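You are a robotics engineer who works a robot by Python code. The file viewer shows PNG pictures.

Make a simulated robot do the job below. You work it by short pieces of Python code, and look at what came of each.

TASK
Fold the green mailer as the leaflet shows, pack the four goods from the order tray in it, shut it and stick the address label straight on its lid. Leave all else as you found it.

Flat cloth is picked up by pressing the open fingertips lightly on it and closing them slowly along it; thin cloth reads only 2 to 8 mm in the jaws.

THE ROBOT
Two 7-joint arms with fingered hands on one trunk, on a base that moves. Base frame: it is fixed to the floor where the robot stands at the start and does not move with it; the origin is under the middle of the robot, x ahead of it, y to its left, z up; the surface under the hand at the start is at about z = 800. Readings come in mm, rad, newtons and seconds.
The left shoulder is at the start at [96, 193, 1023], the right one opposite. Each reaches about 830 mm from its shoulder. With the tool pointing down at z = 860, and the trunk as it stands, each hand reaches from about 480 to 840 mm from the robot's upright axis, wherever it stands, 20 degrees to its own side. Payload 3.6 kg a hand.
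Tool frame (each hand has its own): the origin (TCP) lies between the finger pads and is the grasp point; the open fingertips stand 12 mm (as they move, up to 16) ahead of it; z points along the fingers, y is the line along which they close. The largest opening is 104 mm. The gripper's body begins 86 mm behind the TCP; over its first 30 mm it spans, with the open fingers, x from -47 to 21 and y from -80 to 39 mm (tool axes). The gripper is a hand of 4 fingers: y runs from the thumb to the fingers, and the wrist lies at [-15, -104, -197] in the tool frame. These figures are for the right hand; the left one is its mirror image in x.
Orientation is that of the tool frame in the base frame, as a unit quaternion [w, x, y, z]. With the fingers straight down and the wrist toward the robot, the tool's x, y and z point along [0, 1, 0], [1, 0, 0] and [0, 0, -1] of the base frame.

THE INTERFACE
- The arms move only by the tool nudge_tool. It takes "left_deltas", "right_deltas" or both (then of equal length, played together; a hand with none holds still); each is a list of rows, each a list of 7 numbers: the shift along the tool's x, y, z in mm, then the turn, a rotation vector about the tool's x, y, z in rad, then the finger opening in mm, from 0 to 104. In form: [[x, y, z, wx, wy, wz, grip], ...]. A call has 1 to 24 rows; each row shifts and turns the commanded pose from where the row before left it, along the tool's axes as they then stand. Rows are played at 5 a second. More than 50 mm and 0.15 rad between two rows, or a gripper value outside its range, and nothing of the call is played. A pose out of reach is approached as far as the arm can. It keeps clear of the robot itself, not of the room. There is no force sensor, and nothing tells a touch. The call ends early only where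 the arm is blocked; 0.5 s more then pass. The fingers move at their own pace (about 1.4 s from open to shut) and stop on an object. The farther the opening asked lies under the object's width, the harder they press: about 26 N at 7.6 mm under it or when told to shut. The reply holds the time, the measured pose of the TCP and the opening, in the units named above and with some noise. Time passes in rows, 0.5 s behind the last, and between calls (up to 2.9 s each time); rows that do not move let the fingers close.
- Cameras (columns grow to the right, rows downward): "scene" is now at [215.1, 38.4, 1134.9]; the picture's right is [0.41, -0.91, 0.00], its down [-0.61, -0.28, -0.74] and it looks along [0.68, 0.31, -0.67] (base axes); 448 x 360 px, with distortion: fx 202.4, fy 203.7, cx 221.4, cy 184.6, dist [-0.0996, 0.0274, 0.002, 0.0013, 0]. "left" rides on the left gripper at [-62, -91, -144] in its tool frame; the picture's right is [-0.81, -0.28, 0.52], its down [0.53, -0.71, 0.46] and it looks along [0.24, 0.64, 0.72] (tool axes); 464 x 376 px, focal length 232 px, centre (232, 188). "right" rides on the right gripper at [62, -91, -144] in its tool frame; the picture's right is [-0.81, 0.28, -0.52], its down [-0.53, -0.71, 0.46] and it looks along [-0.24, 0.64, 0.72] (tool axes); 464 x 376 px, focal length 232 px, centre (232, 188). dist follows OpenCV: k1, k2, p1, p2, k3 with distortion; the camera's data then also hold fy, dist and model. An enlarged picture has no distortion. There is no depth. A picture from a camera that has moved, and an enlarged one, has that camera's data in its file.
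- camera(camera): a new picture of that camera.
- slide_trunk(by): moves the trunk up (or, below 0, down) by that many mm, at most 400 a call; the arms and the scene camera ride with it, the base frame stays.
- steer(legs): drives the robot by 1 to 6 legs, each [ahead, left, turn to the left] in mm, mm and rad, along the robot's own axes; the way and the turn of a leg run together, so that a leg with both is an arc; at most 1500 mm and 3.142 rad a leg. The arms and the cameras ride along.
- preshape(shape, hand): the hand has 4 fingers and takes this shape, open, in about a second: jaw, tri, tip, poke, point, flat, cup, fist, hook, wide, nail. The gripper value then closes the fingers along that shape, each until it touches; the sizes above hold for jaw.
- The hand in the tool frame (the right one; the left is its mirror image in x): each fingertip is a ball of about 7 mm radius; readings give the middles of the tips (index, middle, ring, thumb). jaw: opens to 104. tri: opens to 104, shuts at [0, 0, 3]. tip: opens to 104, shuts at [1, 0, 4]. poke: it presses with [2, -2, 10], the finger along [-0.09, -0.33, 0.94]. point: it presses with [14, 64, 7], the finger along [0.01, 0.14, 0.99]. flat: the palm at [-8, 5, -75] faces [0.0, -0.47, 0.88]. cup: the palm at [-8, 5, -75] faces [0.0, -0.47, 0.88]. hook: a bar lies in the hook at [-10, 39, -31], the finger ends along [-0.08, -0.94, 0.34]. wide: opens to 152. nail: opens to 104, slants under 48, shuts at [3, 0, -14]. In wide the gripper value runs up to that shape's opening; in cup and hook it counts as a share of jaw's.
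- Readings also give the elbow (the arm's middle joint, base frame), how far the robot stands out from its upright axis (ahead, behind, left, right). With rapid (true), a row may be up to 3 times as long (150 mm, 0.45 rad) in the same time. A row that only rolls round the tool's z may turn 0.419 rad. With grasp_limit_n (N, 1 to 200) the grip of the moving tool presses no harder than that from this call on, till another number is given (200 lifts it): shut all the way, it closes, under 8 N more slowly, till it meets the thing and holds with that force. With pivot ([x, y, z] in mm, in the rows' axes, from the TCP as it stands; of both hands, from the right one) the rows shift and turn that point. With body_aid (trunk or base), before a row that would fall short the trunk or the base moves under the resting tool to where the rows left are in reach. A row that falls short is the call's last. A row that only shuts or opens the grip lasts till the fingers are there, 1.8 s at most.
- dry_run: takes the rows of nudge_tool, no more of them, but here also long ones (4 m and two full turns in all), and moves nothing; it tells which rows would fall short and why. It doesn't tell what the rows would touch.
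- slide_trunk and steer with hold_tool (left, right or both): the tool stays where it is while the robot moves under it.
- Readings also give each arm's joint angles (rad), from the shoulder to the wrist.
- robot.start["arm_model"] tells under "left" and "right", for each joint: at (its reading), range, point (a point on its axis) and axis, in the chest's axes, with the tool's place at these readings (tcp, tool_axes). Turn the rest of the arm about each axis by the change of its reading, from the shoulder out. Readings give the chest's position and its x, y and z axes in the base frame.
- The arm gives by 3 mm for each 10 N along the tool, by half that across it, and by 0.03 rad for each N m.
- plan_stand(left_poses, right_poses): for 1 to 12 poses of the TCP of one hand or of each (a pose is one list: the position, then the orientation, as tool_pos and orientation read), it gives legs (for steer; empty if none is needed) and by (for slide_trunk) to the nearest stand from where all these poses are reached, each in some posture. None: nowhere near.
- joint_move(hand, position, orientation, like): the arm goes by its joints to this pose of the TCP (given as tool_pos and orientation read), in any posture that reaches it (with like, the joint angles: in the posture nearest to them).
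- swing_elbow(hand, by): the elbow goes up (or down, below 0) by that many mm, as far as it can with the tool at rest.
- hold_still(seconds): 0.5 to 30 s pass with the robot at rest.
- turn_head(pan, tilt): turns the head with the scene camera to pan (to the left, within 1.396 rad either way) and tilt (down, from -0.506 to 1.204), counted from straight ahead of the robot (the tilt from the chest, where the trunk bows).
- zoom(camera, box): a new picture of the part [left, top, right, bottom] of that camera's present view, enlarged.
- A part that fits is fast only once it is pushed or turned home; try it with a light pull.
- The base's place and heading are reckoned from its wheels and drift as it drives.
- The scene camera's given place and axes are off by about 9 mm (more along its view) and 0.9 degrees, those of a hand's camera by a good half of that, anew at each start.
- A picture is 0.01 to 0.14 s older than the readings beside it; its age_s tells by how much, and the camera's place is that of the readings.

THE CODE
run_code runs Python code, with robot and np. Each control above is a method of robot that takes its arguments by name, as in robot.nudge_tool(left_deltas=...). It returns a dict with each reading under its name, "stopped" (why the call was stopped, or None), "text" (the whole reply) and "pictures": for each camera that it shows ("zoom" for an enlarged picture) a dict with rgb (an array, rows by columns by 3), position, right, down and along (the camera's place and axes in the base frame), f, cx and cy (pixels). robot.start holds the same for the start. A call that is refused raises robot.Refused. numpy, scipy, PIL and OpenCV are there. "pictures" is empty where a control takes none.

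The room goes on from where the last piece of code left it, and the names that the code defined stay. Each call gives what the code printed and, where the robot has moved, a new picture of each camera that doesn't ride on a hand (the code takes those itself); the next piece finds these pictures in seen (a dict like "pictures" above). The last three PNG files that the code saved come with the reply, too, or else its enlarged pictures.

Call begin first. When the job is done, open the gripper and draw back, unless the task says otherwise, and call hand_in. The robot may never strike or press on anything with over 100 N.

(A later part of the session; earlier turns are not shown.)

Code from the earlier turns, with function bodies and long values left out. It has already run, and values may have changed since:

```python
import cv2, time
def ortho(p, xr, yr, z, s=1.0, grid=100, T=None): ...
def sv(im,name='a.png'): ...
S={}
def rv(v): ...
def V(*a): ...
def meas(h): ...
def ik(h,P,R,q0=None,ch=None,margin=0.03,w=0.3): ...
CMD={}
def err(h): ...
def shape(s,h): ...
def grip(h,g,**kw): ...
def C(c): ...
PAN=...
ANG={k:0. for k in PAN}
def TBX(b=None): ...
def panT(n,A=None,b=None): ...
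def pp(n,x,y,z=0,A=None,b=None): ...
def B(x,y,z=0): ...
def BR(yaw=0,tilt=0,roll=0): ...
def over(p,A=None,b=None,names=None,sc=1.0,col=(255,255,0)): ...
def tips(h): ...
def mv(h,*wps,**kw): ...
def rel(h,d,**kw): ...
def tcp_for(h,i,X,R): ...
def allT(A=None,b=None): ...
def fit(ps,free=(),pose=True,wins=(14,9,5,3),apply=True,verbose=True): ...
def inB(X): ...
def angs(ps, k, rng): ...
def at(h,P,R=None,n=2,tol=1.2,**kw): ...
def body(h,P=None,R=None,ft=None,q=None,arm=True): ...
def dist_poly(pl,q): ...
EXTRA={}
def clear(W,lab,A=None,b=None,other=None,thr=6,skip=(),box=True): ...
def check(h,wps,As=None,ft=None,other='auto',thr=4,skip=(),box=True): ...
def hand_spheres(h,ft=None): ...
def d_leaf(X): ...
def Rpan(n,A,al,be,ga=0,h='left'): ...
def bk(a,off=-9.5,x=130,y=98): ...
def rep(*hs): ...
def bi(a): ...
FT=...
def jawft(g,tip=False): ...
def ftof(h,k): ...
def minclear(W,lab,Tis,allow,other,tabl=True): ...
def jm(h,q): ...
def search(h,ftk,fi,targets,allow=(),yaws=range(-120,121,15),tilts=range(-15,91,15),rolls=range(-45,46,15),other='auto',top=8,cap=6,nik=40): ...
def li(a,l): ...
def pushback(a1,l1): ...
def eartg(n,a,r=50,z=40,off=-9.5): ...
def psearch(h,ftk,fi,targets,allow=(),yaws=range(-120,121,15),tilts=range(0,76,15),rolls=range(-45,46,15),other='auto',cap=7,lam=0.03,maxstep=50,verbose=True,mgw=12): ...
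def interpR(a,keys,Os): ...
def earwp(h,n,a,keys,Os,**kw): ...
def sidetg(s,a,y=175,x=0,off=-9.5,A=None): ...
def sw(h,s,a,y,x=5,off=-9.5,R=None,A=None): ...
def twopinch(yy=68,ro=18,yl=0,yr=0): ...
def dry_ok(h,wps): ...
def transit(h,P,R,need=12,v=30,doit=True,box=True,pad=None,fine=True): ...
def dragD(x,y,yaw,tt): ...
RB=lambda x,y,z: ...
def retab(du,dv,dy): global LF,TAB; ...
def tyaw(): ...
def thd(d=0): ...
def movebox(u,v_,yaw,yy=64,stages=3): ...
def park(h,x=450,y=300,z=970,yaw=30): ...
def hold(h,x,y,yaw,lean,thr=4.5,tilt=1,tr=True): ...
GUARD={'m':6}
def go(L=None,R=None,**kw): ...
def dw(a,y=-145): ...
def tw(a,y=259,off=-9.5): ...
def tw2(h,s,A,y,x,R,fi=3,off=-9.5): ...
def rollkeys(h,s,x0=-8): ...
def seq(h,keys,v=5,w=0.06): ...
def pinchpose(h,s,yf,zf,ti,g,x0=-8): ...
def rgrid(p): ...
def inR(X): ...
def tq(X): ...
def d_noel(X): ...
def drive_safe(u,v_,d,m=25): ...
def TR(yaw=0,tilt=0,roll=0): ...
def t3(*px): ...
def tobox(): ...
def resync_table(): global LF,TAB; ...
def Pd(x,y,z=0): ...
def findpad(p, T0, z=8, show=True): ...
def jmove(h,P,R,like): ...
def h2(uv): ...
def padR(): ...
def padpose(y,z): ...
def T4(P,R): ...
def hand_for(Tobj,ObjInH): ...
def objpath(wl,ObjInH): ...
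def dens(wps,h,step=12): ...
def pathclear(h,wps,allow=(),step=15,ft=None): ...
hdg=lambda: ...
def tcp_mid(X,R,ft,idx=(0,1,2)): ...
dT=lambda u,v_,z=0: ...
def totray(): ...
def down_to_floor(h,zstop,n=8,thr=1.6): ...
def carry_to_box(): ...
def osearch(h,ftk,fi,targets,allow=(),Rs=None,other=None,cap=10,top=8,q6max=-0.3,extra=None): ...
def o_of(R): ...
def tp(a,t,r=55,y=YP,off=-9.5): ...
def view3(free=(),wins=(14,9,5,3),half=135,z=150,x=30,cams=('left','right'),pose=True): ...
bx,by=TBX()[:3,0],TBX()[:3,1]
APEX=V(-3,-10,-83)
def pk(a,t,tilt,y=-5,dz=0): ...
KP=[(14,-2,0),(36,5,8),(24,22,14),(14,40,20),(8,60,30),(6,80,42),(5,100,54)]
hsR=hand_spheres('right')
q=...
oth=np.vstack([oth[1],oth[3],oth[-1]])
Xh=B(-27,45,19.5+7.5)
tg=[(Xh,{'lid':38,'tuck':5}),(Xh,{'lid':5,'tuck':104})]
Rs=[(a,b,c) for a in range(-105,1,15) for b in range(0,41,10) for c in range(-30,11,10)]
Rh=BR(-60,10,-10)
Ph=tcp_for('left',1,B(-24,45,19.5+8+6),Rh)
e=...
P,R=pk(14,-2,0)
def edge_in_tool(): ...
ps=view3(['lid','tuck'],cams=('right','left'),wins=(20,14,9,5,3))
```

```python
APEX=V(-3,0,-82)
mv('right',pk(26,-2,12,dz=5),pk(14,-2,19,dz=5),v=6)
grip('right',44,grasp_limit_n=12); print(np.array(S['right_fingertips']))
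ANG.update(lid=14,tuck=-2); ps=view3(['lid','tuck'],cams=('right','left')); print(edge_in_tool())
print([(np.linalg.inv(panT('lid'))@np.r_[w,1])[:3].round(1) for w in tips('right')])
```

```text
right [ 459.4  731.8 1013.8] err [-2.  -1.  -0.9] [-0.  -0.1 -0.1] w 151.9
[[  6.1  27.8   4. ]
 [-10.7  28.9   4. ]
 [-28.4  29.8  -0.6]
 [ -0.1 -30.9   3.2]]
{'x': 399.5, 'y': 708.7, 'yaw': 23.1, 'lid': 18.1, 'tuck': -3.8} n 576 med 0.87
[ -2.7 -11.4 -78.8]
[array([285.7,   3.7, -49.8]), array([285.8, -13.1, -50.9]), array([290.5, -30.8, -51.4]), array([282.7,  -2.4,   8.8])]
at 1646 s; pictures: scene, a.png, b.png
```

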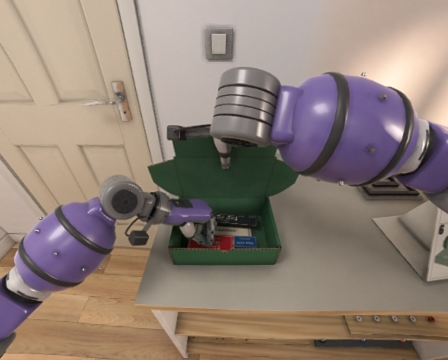

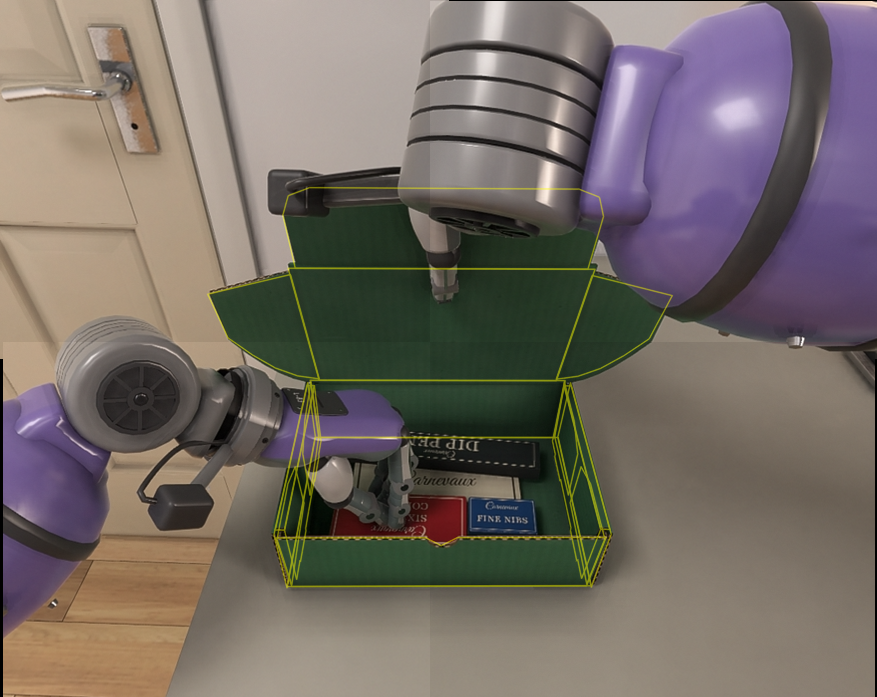

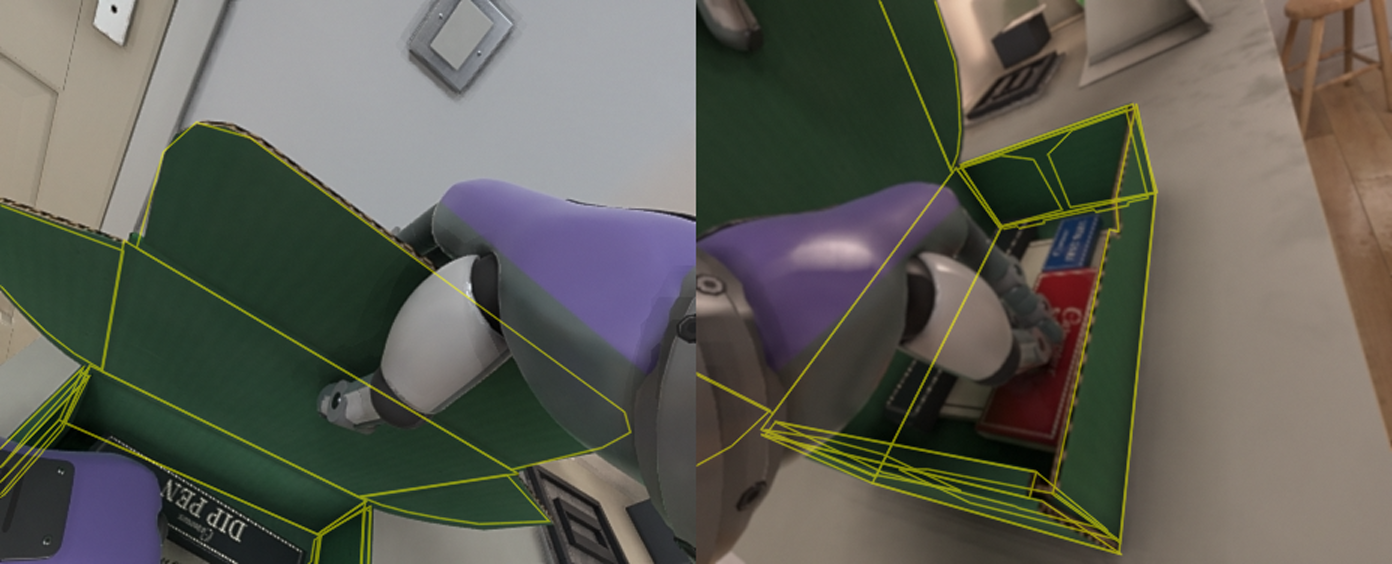

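```python
def q3(free=('lid','tuck'),wins=(9,5,3),cams=('right','left')):
    hs=[C(c) for c in cams]; fit(hs+[C('scene')],list(free),wins=wins,pose=False)
    sv(cv2.resize(np.hstack([over(h_) for h_ in hs]),None,fx=1.5,fy=1.5,interpolation=cv2.INTER_CUBIC),'b.png')
    print('edge',edge_in_tool(),'err',err('right')[0].round(1),'w',S['right_width'])
rel('right',CMD['right'][1][:,2]*4.5,v=3,quiet=True); q3()
grip('right',26); q3()
grip('right',12); q3(); print(np.array(S['right_fingertips']))
```

```text
{'lid': 17.6, 'tuck': -2.0} n 579 med 0.99
edge [ -2.9 -11.7 -82.8] err [-2.1 -1.1 -0.4] w 43.8
{'lid': 14.0, 'tuck': -3.5} n 577 med 1.06
edge [ -2.9   3.6 -80.5] err [-2.4 -1.  -0.2] w 25.0
{'lid': 11.7, 'tuck': -2.3} n 594 med 1.04
edge [ -2.8  10.3 -79.4] err [-2.3 -1.1 -0.2] w 10.3
[[  5.8   8.2   3.3]
 [-11.1   9.9   2.8]
 [-27.7   8.   -0.5]
 [  0.1 -10.6   2.2]]
at 1650 s; pictures: scene, b.png
```

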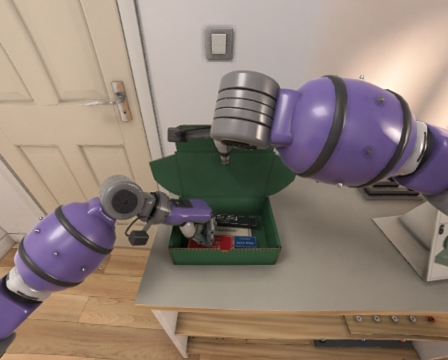

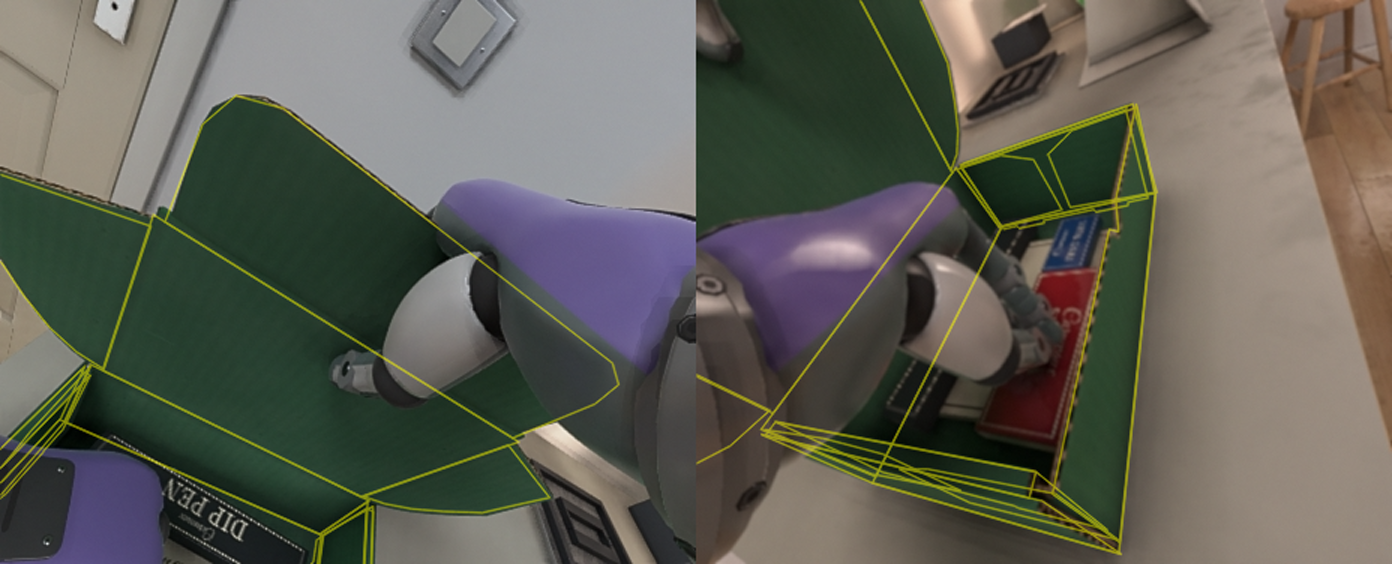

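```python
def rock(deg,dz=0,pt=V(-3,10,-79.4),**kw):
    P,R=CMD['right']; E=P+R@pt; R2=rv(-by*np.radians(deg))@R; mv('right',(E-R2@pt+V(0,0,dz),R2),v=3,w=0.03,quiet=True); print('hand',o_of(R2))
rock(6,-1.5); q3(); rock(6,-1.5); q3(); print(np.array(S['right_fingertips']))
```

```text
hand (0, 25, 0)
{'lid': 8.0, 'tuck': 13.1} n 576 med 0.83
edge [ -3.4   6.6 -80.4] err [-2.9 -0.6  0.2] w 10.6
hand (0, 31, 0)
{'lid': 3.8, 'tuck': 25.3} n 531 med 1.14
edge [ -4.1   6.7 -79.2] err [-2.5  0.1 -0.1] w 11.6
[[  6.5  12.5   4.5]
 [-10.2  13.1   3.6]
 [-28.6  14.4  -0.4]
 [ -0.4 -15.    2.9]]
at 1652 s; pictures: scene, b.png
```

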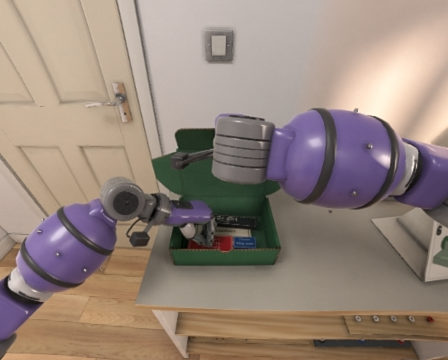

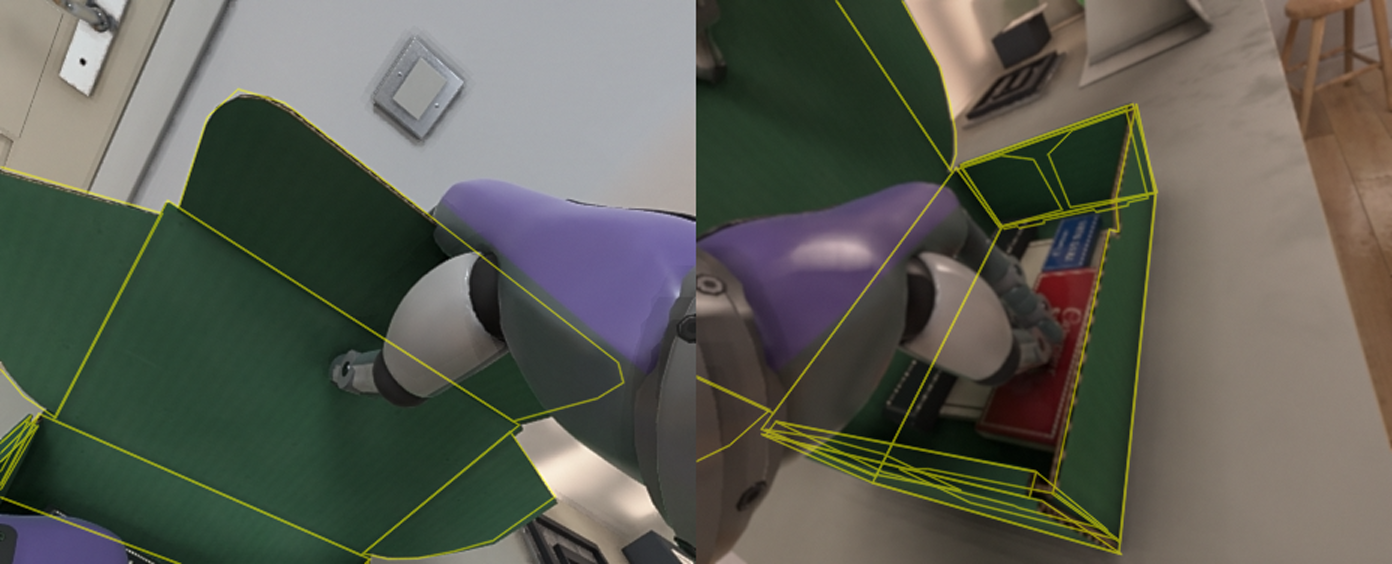

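```python
APEX=V(-3,6.5,-80)
mv('right',(*pk(5,38,31,dz=-1.5),36),v=3,w=0.03,quiet=True); ANG.update(lid=5,tuck=36); q3(wins=(14,9,5,3))
mv('right',(*pk(5,55,33,dz=-1.5),90),v=3,w=0.03,quiet=True); ANG.update(lid=5,tuck=54); q3(wins=(14,9,5,3))
```

```text
{'lid': 11.1, 'tuck': 19.6} n 540 med 1.02
edge [ -1.9   5.3 -81. ] err [-1.3 -1.5  7.9] w 36.0
{'lid': 6.3, 'tuck': 51.4} n 534 med 1.01
edge [ -3.1   6.8 -79.6] err [-2.  -0.2  3.9] w 89.8
at 1656 s; pictures: scene, b.png
```

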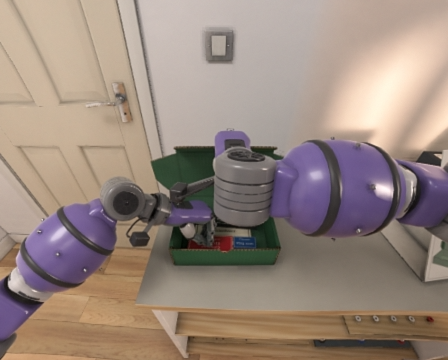

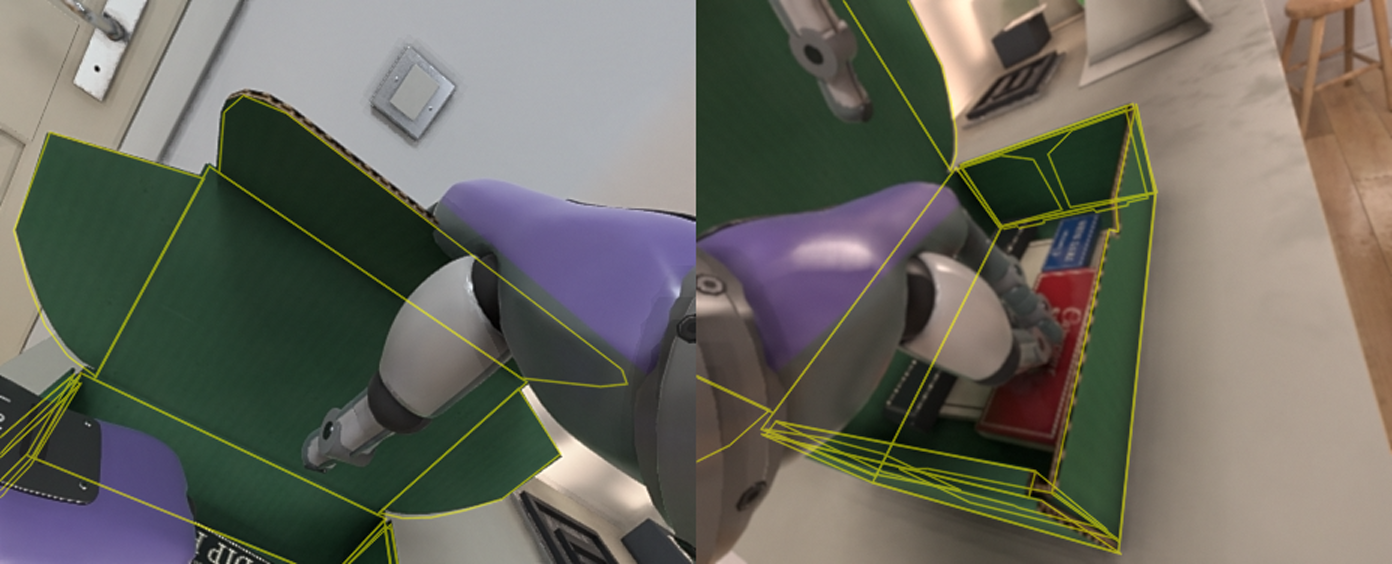

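```python
mv('right',(*pk(5,66,37,dz=-1.5),130),(*pk(5,80,44,dz=-1.5),152),v=4,w=0.03,quiet=True); ANG.update(lid=5,tuck=79); q3(wins=(14,9,5,3))
mv('right',pk(4,90,50,dz=-1.5),pk(3,100,55,dz=-1.5),v=4,w=0.03,quiet=True); ANG.update(lid=4,tuck=98); q3(wins=(14,9,5,3)); print(S['right_joint angles'])
```

```text
{'lid': 5.1, 'tuck': 81.4} n 459 med 0.82
edge [ -4.    5.6 -78.3] err [-1.4  0.6  1.6] w 149.1
{'lid': 3.1, 'tuck': 101.4} n 473 med 0.88
edge [ -3.5   6.1 -76.3] err [-2.7 -0.7  2.3] w 151.6
[1.836, 0.456, -1.773, 2.011, -0.391, -1.609, 1.751]
at 1660 s; pictures: scene, b.png
```

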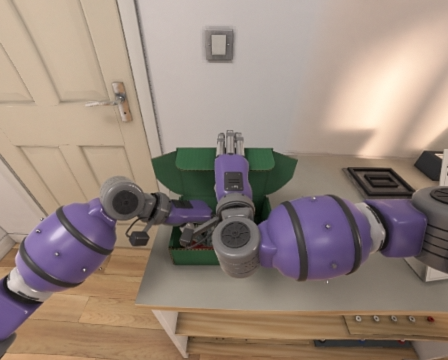

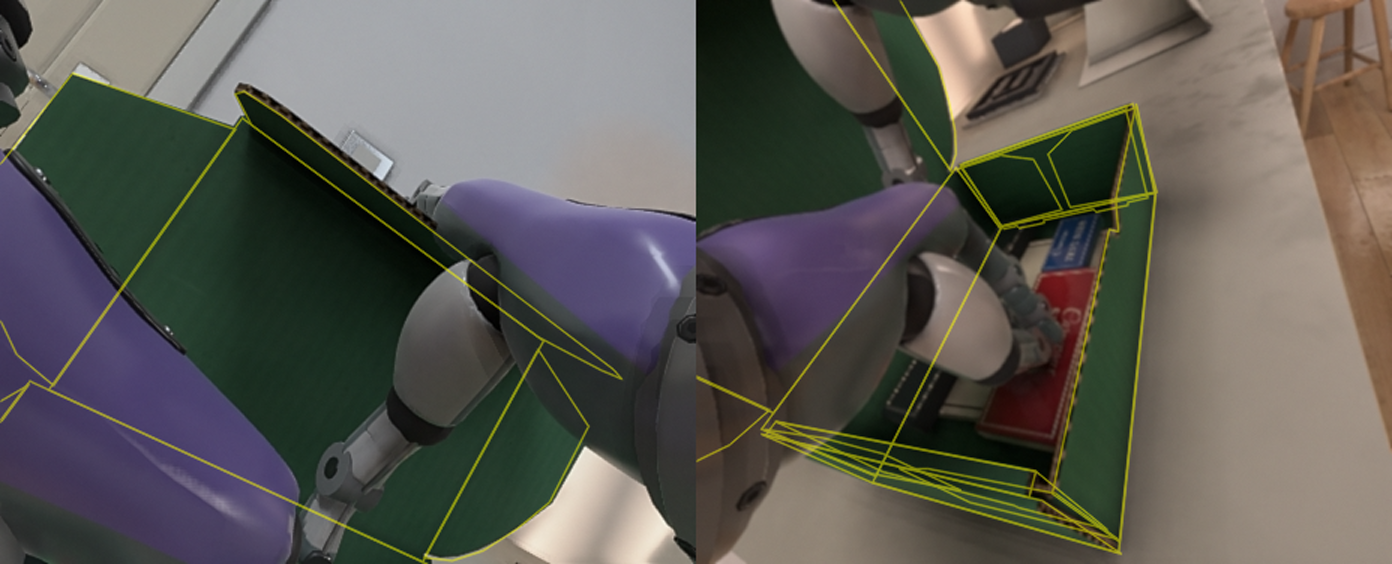

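```python
mv('right',pk(4,88,48),pk(6,74,40),pk(8,60,32,dz=6),pk(10,50,26,dz=16),v=5,w=0.04,quiet=True); ANG.update(lid=8,tuck=65); q3(wins=(20,14,9,5,3))
P,R=CMD['right']; mv('right',(P-R[:,2]*50,R),(P-R[:,2]*100+V(0,0,15),R),v=12)
transit('right',B(-110,-230,300),BR(25,20),fine=False)
ps=view3(['lid','tuck','dustL','dustR'],wins=(14,9,5,3))
```

```text
{'lid': 7.2, 'tuck': 66.7} n 559 med 0.87
edge [ -3.4  -6.4 -51.7] err [-0.9  0.4  1.4] w 151.6
right [ 389.3  702.3 1106.8] err [-1.6 -0.6  1.5] [ 0.4 -0.   0.1] w 151.6
  WARN right [1.834, 1.693, -0.794, 2.457, 1.58, -0.934, 0.48]
{'x': 399.4, 'y': 709.1, 'yaw': 23.0, 'lid': 7.3, 'tuck': 66.5, 'dustL': -1.5, 'dustR': -0.7} n 809 med 0.93
at 1669 s; pictures: scene, a.png, b.png
```

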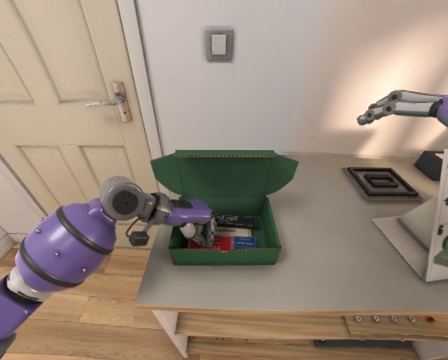

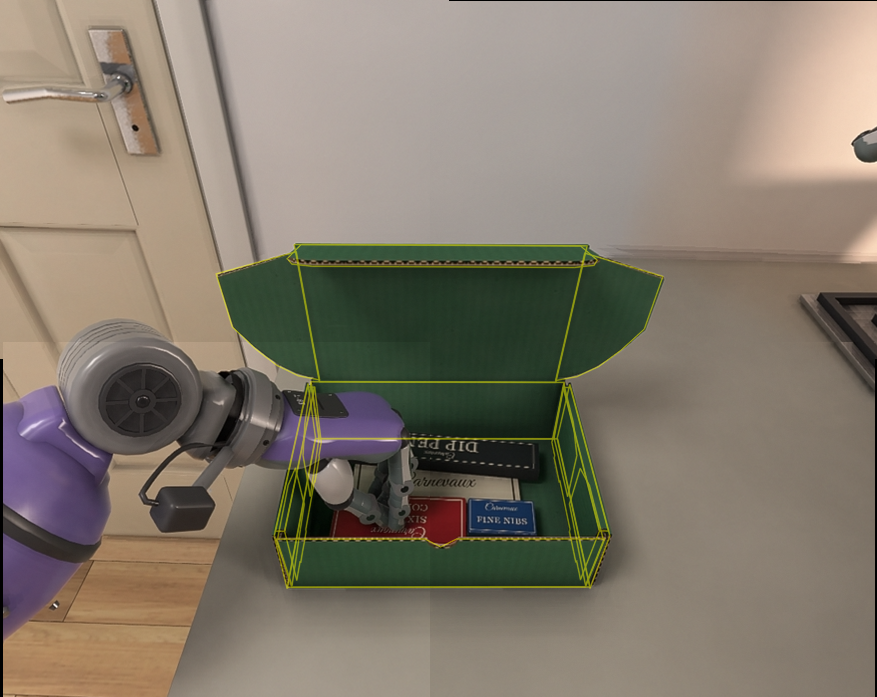

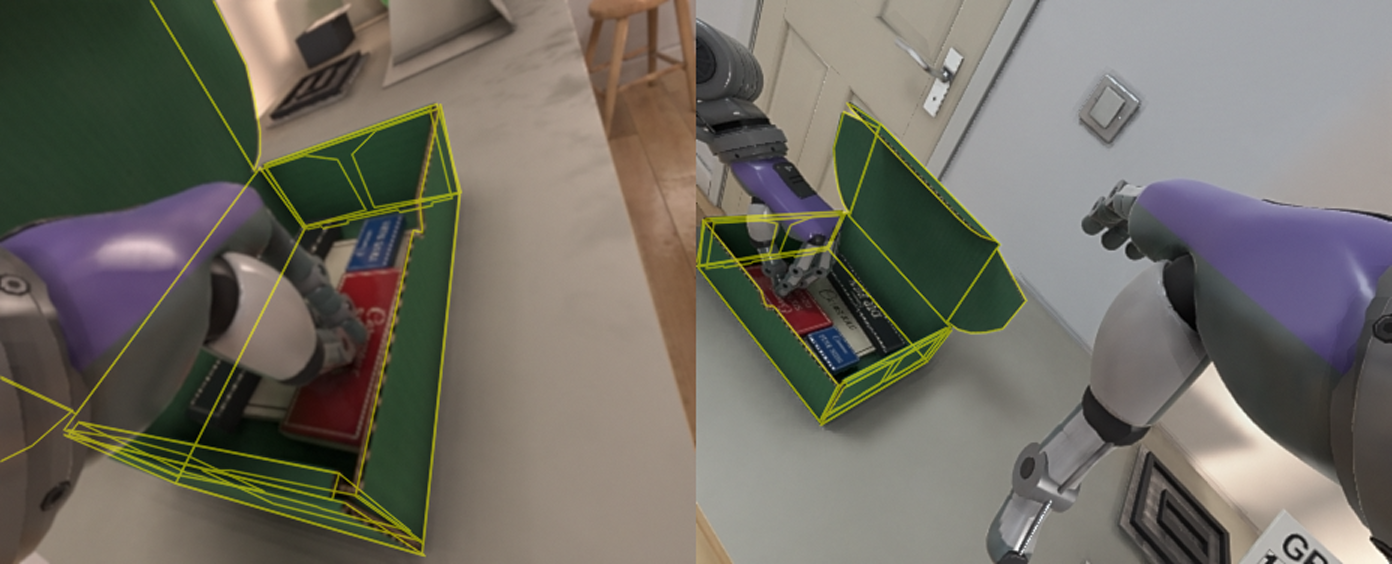

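```python
ANG.update(dustL=0,dustR=0)
shape('point','right')
KD=[(7,0),(17,15),(24,35),(22,60),(14,85),(7,105),(3,120)]
def dfl(side,a,t,x=222,r=53,off=-9.5): 
    n='dustR' if side<0 else 'dustL'; A={'lid':a,n:t}; return pp(n,x,side*(106.5+r),off,A),A
tg=[dfl(-1,a,t) for a,t in KD]
print([inB(X).round() for X,_ in tg])
Os=psearch('right','point',0,tg,allow=[('t0','dustR')],yaws=range(-30,136,15),tilts=range(-15,76,15),rolls=range(-15,76,15),maxstep=35,mgw=25)
```

```text
[array([  84., -159.,  146.]), array([  57., -160.,  142.]), array([  32., -155.,  132.]), array([  17., -141.,  128.]), array([  15., -121.,  134.]), array([  21., -102.,  141.]), array([ 29., -88., 145.])]
0 (15, -15, 60) ik 0 clr 6.6 f0-dustR mg 0.76
1 (15, -15, 60) ik 0 clr 8.0 t0-dustR mg 0.73
2 (15, -15, 60) ik 0 clr 8.0 t0-dustR mg 0.75
3 (15, -15, 60) ik 0 clr 8.0 t0-dustR mg 0.71
4 (15, -15, 60) ik 0 clr 8.0 t0-dustR mg 0.66
5 (15, -15, 60) ik 0 clr 8.0 t0-dustR mg 0.65
6 (15, -15, 60) ik 0 clr 8.0 t0-dustR mg 0.66
at 1671 s; pictures: scene
```

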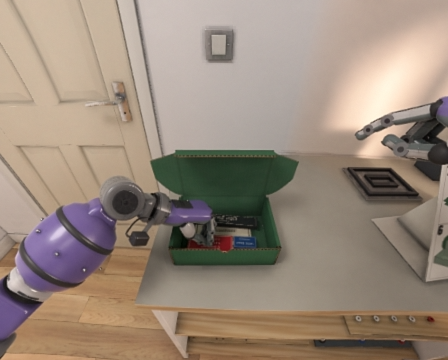

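```python
rel('left',(0,0,-2.5),quiet=True); print(err('left')[0])
Rp=BR(15,-15,60)
def dp(side,a,t,r=52,x=222,off=-9.5):
    h='right' if side<0 else 'left'; return (tcp_for(h,0,dfl(side,a,t,x,r,off)[0],Rp),Rp)
P0=dp(-1,7,0)[0]+bx*10
transit('right',P0-by*45+bx*5,Rp)
pathclear('right',[(P0,Rp)],step=10)
at('right',P0,Rp,v=10)
mv('right',dp(-1,7,0),dp(-1,12,7),dp(-1,17,15),dp(-1,22,30),v=5)
ANG.update(lid=22,dustR=28); ps=view3(['lid','tuck','dustR'],wins=(20,14,9,5,3))
```

```text
[1.55  1.006 8.201]
Traceback (most recent call last):
  File "code222", line 6, in <module>
    transit('right',P0-by*45+bx*5,Rp)
    ~~~~~~~^^^^^^^^^^^^^^^^^^^^^^^^^^
  File "code80", line 26, in transit
    mv(h,*wps,v=v,w=0.14,quiet=True)
    ~~^^^^^^^^^^^^^^^^^^^^^^^^^^^^^^
  File "code16", line 3, in mv
    def mv(h,*wps,**kw): return go(**{('L' if h=='left' else 'R'):list(wps)},**kw)
                                ~~^^^^^^^^^^^^^^^^^^^^^^^^^^^^^^^^^^^^^^^^^^^^^^^^
  File "code91", line 14, in go
    if d<min(GUARD['m'],d0-1): raise Stop('guard: %s %s %.0f at row %d'%(h,n,d,i))
                               ^^^^^^^^^^^^^^^^^^^^^^^^^^^^^^^^^^^^^^^^^^^^^^^^^^^
Stop: guard: right leaflet 2 at row 10
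at 1671 s; pictures: scene
```

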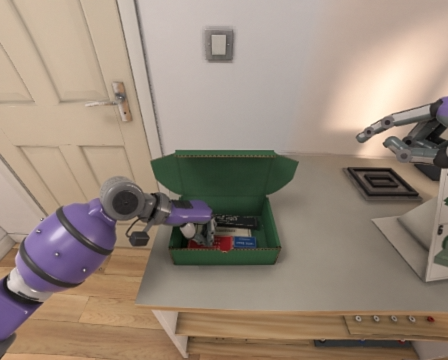

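```python
print(GUARD)
ex0=EXTRA['leaflet']
EXTRA['leaflet']=lambda X: ex0(X)-25
tg=[(dfl(-1,7,0,r=52)[0]+bx*10-by*25,{'lid':7})]+[dfl(-1,a,t,r=52) for a,t in KD]
Os=psearch('right','point',0,tg,allow=[('t0','dustR')],yaws=range(-30,136,15),tilts=range(-15,61,15),rolls=range(-15,61,15),maxstep=35,mgw=25)
EXTRA['leaflet']=ex0
```

```text
{'m': 6}
0 (0, -15, 45) ik 0 clr 20.3 t3-dustR mg 0.80
1 (15, -15, 45) ik 0 clr 5.6 t3-dustR mg 0.83
2 (15, 0, 45) ik 0 clr 8.0 t0-dustR mg 0.74
3 (15, 0, 45) ik 0 clr 8.0 t0-dustR mg 0.64
4 (15, 0, 45) ik 0 clr 8.0 t0-dustR mg 0.56
5 (15, 0, 45) ik 0 clr 8.0 t0-dustR mg 0.51
6 (15, 0, 45) ik 0 clr 8.0 t0-dustR mg 0.51
7 (15, 0, 45) ik 0 clr 8.0 t0-dustR mg 0.52
at 1671 s; pictures: none, as the robot has not moved
```

```python
Rp=BR(8,-12,45)
for a,t in KD:
    P,_=dp(-1,a,t); q,e=ik('right',P,Rp); W,lab=body('right',P,Rp,hand_spheres('right'),q)
    print(a,t,round(e,1),minclear(W,lab,{n:np.linalg.inv(T) for n,T in allT({'lid':a,'dustR':t}).items()},[('t0','dustR')],body('left')[0]),(EXTRA['leaflet'](W[:,:3])-W[:,3]).min().round())
P0=dp(-1,7,0)[0]+bx*8
transit('right',P0-by*28+bx*3+V(0,0,5),Rp)
pathclear('right',[(P0,Rp)],step=10)
at('right',P0,Rp,v=10)
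mv('right',dp(-1,7,0),dp(-1,12,7),dp(-1,17,15),dp(-1,22,30),v=5)
ANG.update(lid=22,dustR=28); ps=view3(['lid','tuck','dustR'],wins=(20,14,9,5,3))
```

```text
7 0 0.0 (np.float64(5.265609206427609), 'f0-dustR') 79.0
17 15 0.0 (np.float64(1.9845131953657535), 't3-dustR') 90.0
24 35 0.0 (np.float64(5.941446810737684), 't3-dustR') 104.0
22 60 0.0 (np.float64(8.000000000000028), 't0-dustR') 122.0
14 85 0.0 (np.float64(8.0), 't0-dustR') 138.0
7 105 0.0 (np.float64(8.000000000000114), 't0-dustR') 139.0
3 120 0.0 (np.float64(8.000000000000227), 't0-dustR') 137.0
right at [509.9 533.  956.1] [-0.3 -0.3  0.6] [ 0.  -0.3  0.3]
['t0-dustR 11', 't3-dustR 8', 't3-dustR -0']
[ 1.65  1.08 -1.06  1.65  1.81 -0.97  0.6 ]
right at [497.2 557.2 949.9] [ 0.6 -0.7 -0.6] [-0.1  0.3 -0.5]
right [447.1 540.9 941.2] err [-0.   1.5  1.2] [-0.   0.1 -0.4] w 0.1
{'x': 399.7, 'y': 709.1, 'yaw': 23.3, 'lid': 25.3, 'tuck': 66.0, 'dustR': 21.1} n 747 med 0.76
at 1679 s; pictures: scene, a.png, b.png
```

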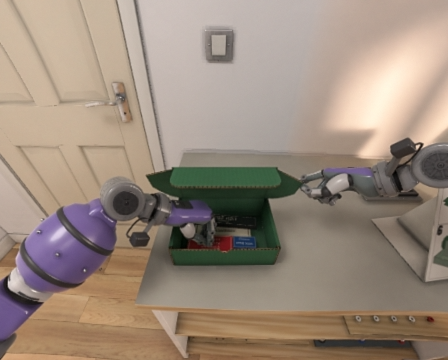

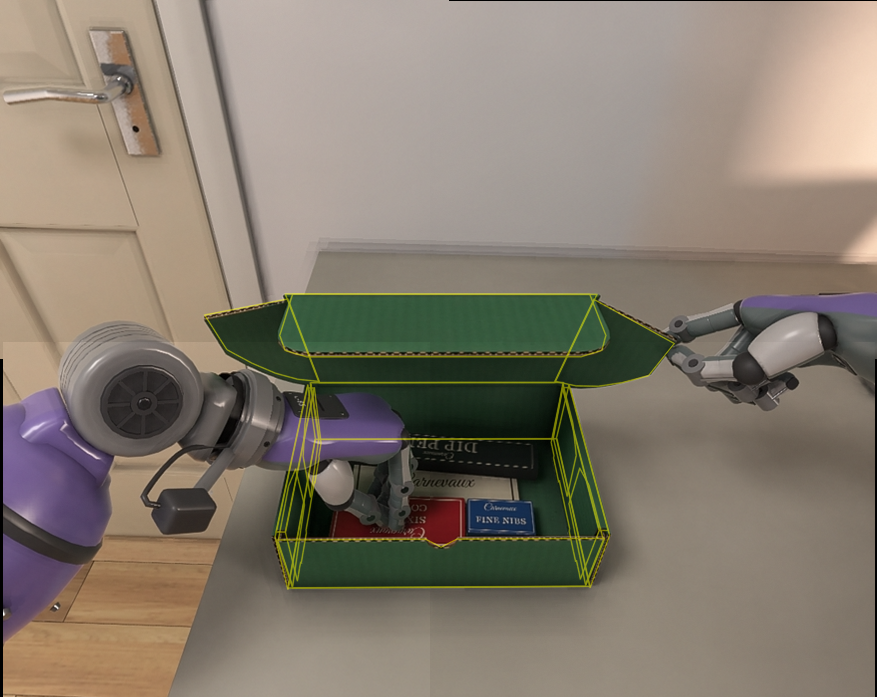

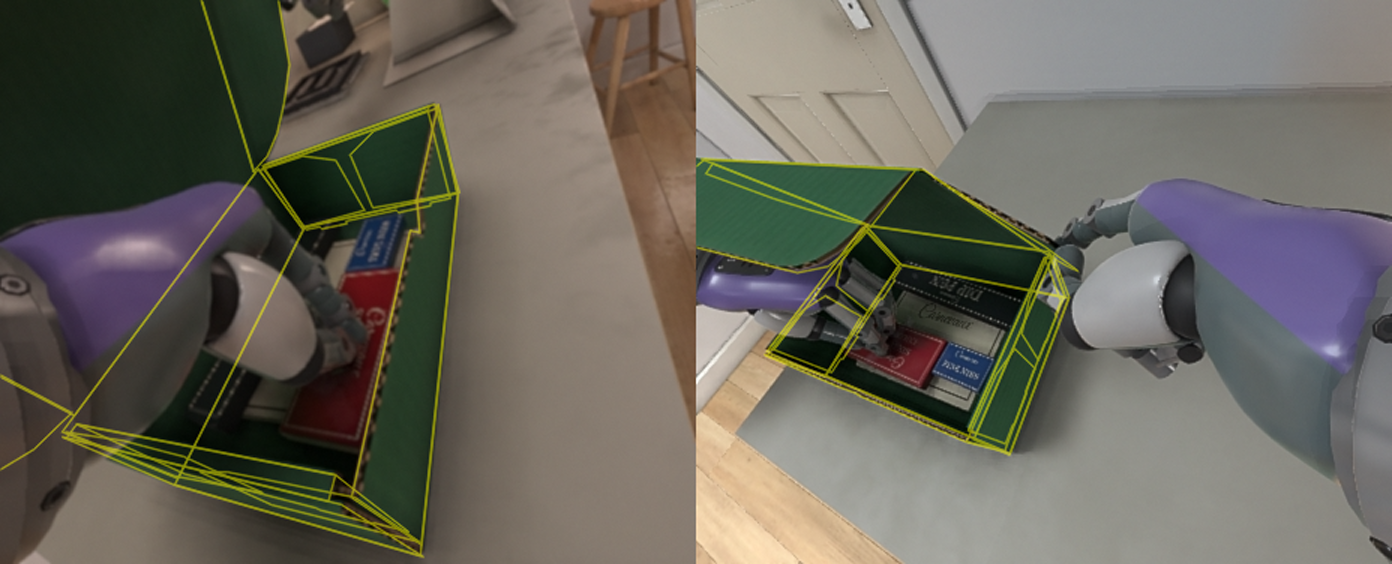

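```python
mv('right',dp(-1,26,35),dp(-1,26,50),dp(-1,24,66),v=4)
ANG.update(lid=25,dustR=62); ps=view3(['lid','tuck','dustR'],wins=(20,14,9,5,3))
def onflap(side):
    h='right' if side<0 else 'left'; X=(np.linalg.inv(panT('dustR' if side<0 else 'dustL'))@np.r_[tips(h)[0],1])[:3]; print('tip on flap x %.0f r %.0f off %.1f'%(X[0],abs(X[1])-106.5,X[2]))
onflap(-1)
```

```text
right [418.  545.8 930.8] err [ 4.7 -2.   3. ] [ 0.4 -1.3 -1.5] w 0.1
{'x': 397.0, 'y': 710.5, 'yaw': 22.8, 'lid': 24.3, 'tuck': 65.9, 'dustR': 49.4} n 733 med 0.84
tip on flap x 221 r 49 off -7.3
at 1682 s; pictures: scene, a.png, b.png
```

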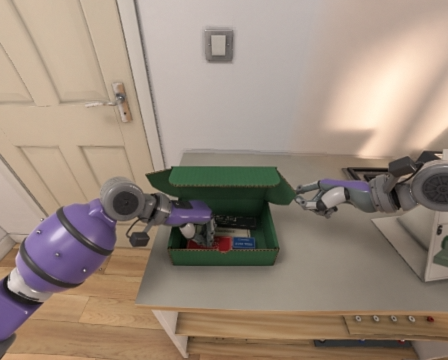

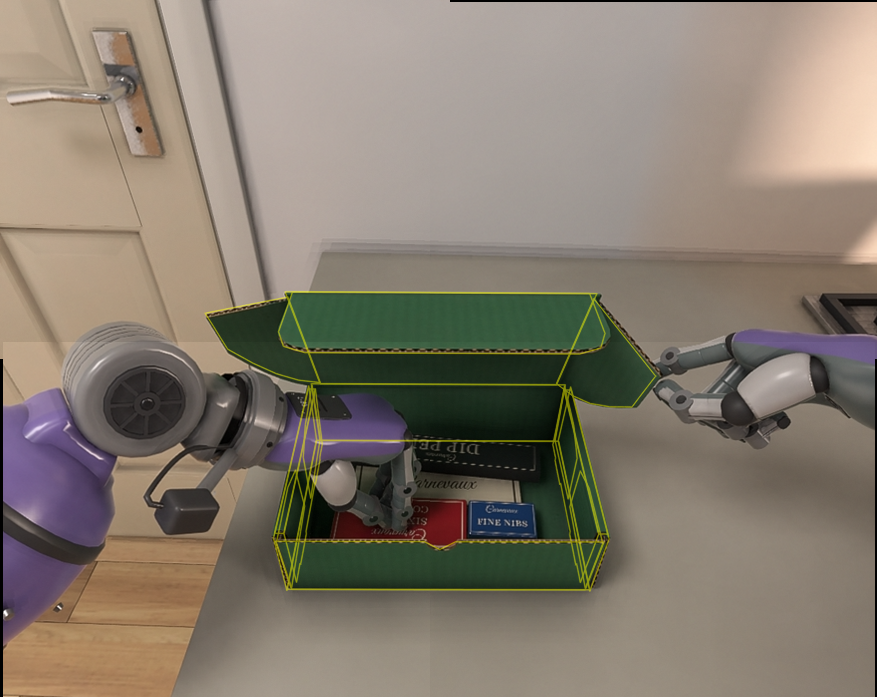

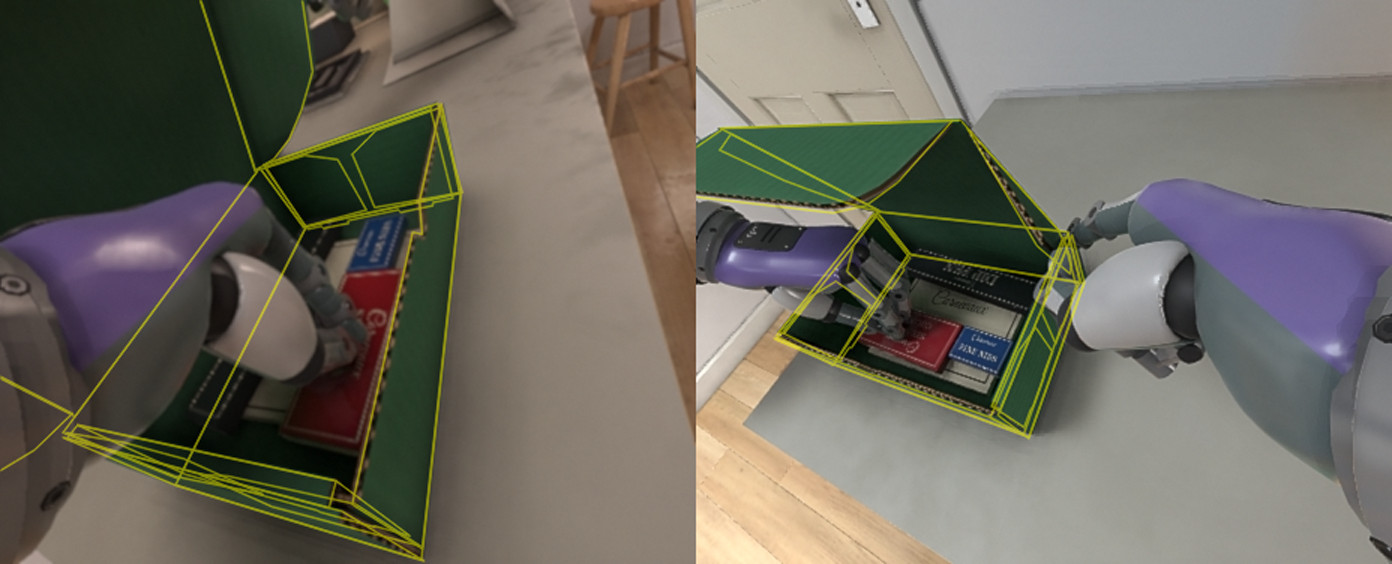

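```python
mv('right',dp(-1,19,74),dp(-1,15,88),v=4)
ANG.update(lid=17,dustR=80); ps=view3(['lid','tuck','dustR'],wins=(20,14,9,5,3)); onflap(-1)
```

```text
right [398.4 565.3 937.9] err [-2.2  0.4  0.5] [-0.   0.   0.1] w 0.1
{'x': 396.8, 'y': 708.7, 'yaw': 22.1, 'lid': 8.6, 'tuck': 142.1, 'dustR': 96.2} n 736 med 0.94
tip on flap x 216 r 59 off -15.4
at 1684 s; pictures: scene, a.png, b.png
```

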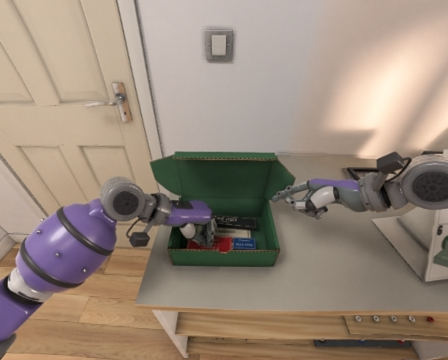

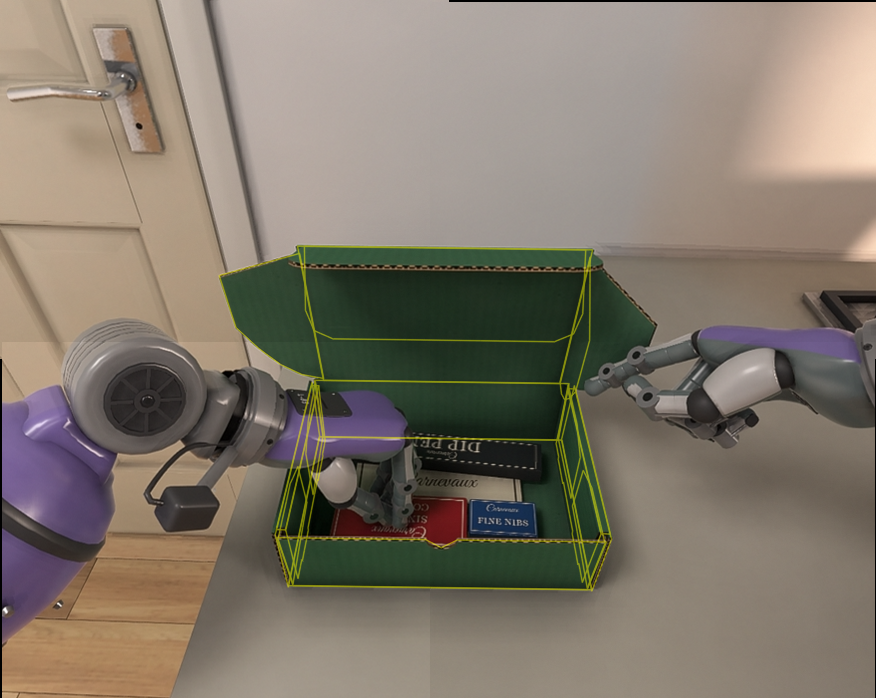

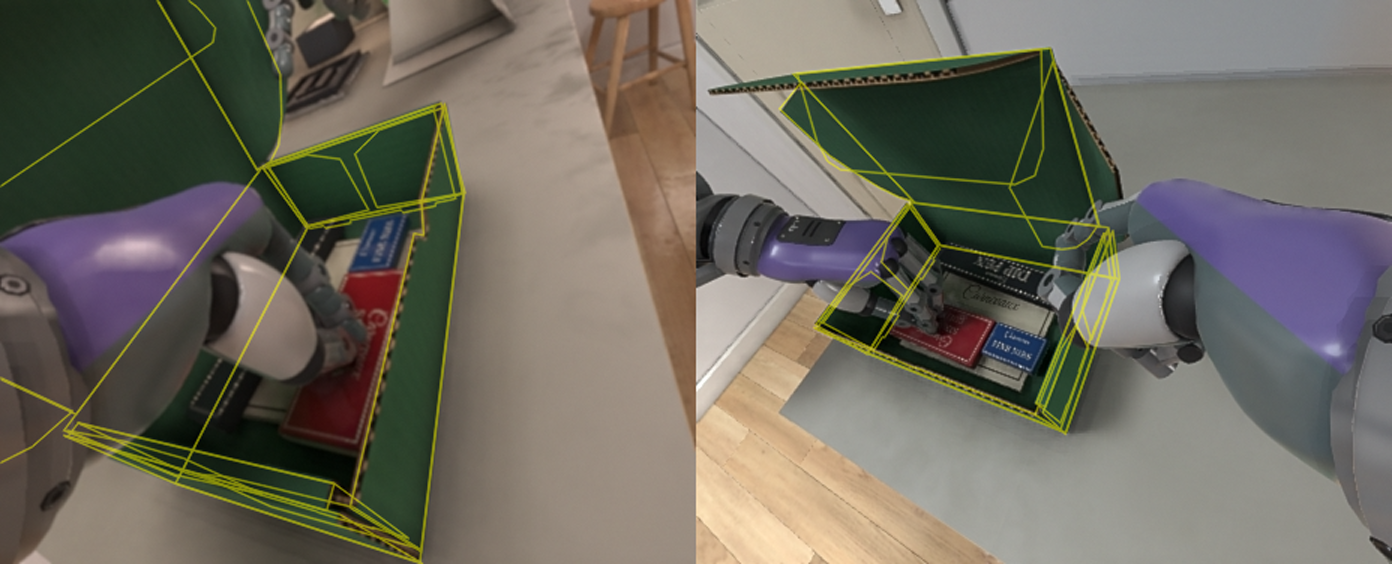

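```python
ANG.update(lid=8,tuck=66,dustR=30); angs(ps,'dustR',range(0,90,2)); fit(ps,['lid','tuck','dustR'],wins=(9,5,3))
bx,by=TBX()[:3,0],TBX()[:3,1]
tR=ANG['dustR']; l0=ANG['lid']
Xt=inB(tips('right')[0]); print(Xt)
tipP=lambda h,x,y,z: (tcp_for(h,0,B(x,y,z),Rp),Rp)
P0=dp(-1,l0,tR,r=46,off=-15)
wps=[tipP('right',10,-150,138),tipP('right',20,-195,142),tipP('right',65,-190,146),P0]
pathclear('right',wps,step=12)
mv('right',*wps,v=12)
mv('right',dp(-1,14,tR+10,r=46),dp(-1,19,55,r=45),dp(-1,18,70,r=44),dp(-1,15,86,r=44),v=4)
ANG.update(lid=14,dustR=80); ps=view3(['lid','dustR'],wins=(20,14,9,5,3)); onflap(-1)
```

```text
dustR 50.0 score 9.4 median 4.5
{'x': 396.8, 'y': 708.7, 'yaw': 22.1, 'lid': 8.6, 'tuck': 65.7, 'dustR': 50.3} n 796 med 0.83
[  13.362 -115.537  132.689]
['f0-dustR -5', 'f0-dustR -2', 't0-dustR 4', 't0-dustR 8', 't0-dustR 17', 't0-dustR 27', 't0-dustR 38', 't0-dustR 37', 't0-dustR 40', 't0-dustR 44', 't0-dustR 50', 't0-dustR 39', 't0-dustR 28', 't0-dustR 17', 't0-dustR 5']
[ 1.44  1.18 -0.88  1.91  1.72 -0.95  0.74]
right [438.6 550.4 947.1] err [-2.6  2.1 -0.4] [ 0.   0.  -0.1] w 95.9
right [411.4 566.5 939.4] err [-1.4  1.1 -0.5] [ 0.1  0.2 -0.3] w 95.9
{'x': 396.8, 'y': 709.1, 'yaw': 22.1, 'lid': 13.0, 'dustR': 87.8} n 824 med 0.87
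tip on flap x 220 r 48 off -10.6
at 1690 s; pictures: scene, a.png, b.png
```

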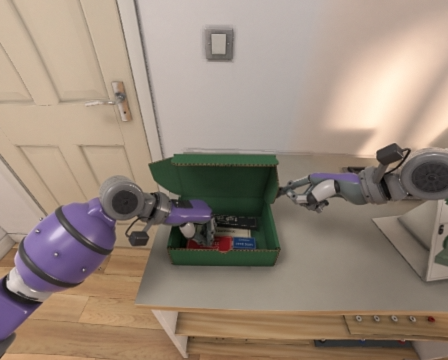

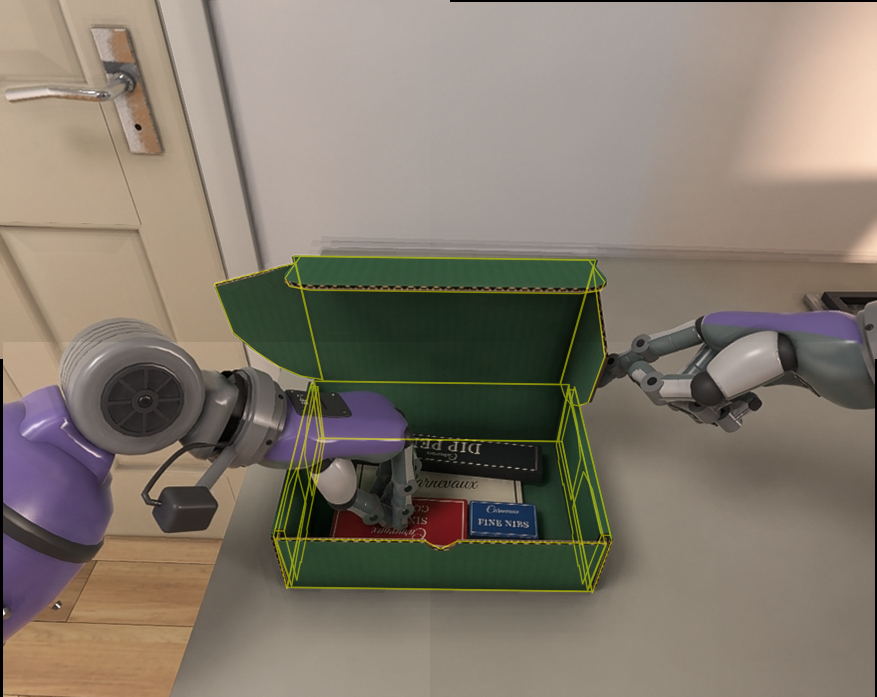

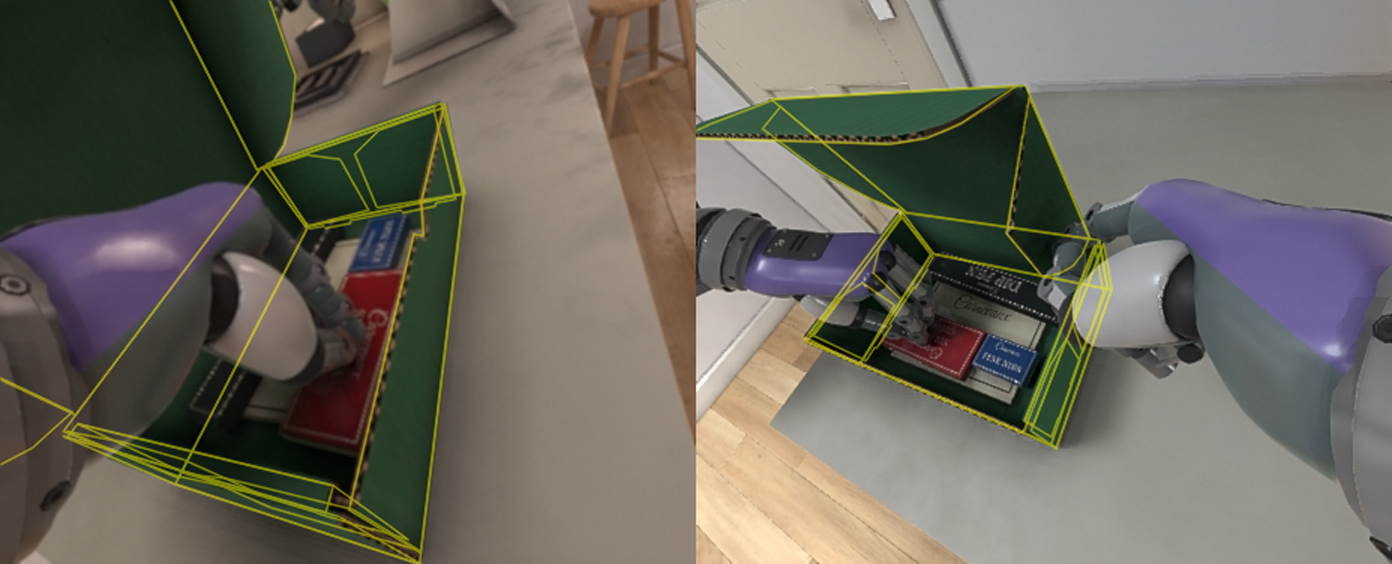

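```python
mv('right',dp(-1,9,100,r=45),dp(-1,4,114,r=45),v=4)
ANG.update(lid=5,dustR=113); ps=view3(['lid','dustR'],wins=(14,9,5,3)); onflap(-1)
mv('right',dp(-1,7,95,r=46),dp(-1,8,70,r=46,off=-14),v=6)
ANG.update(lid=6,dustR=80); ps=view3(['lid','dustR'],wins=(14,9,5,3)); onflap(-1)
```

```text
right [414.5 592.2 949.8] err [-0.9  0.6  0.1] [-0.2  0.2 -0.1] w 95.9
{'x': 397.4, 'y': 709.0, 'yaw': 21.9, 'lid': 5.6, 'dustR': 119.2} n 826 med 0.92
tip on flap x 223 r 43 off -12.0
right [429.2 556.1 946.5] err [-2.5 -0.2 -0.4] [ 0.  -0.   0.2] w 95.9
{'x': 397.1, 'y': 708.8, 'yaw': 22.1, 'lid': 7.3, 'dustR': 77.2} n 829 med 0.96
tip on flap x 221 r 46 off -17.9
at 1694 s; pictures: scene, a.png, b.png
```

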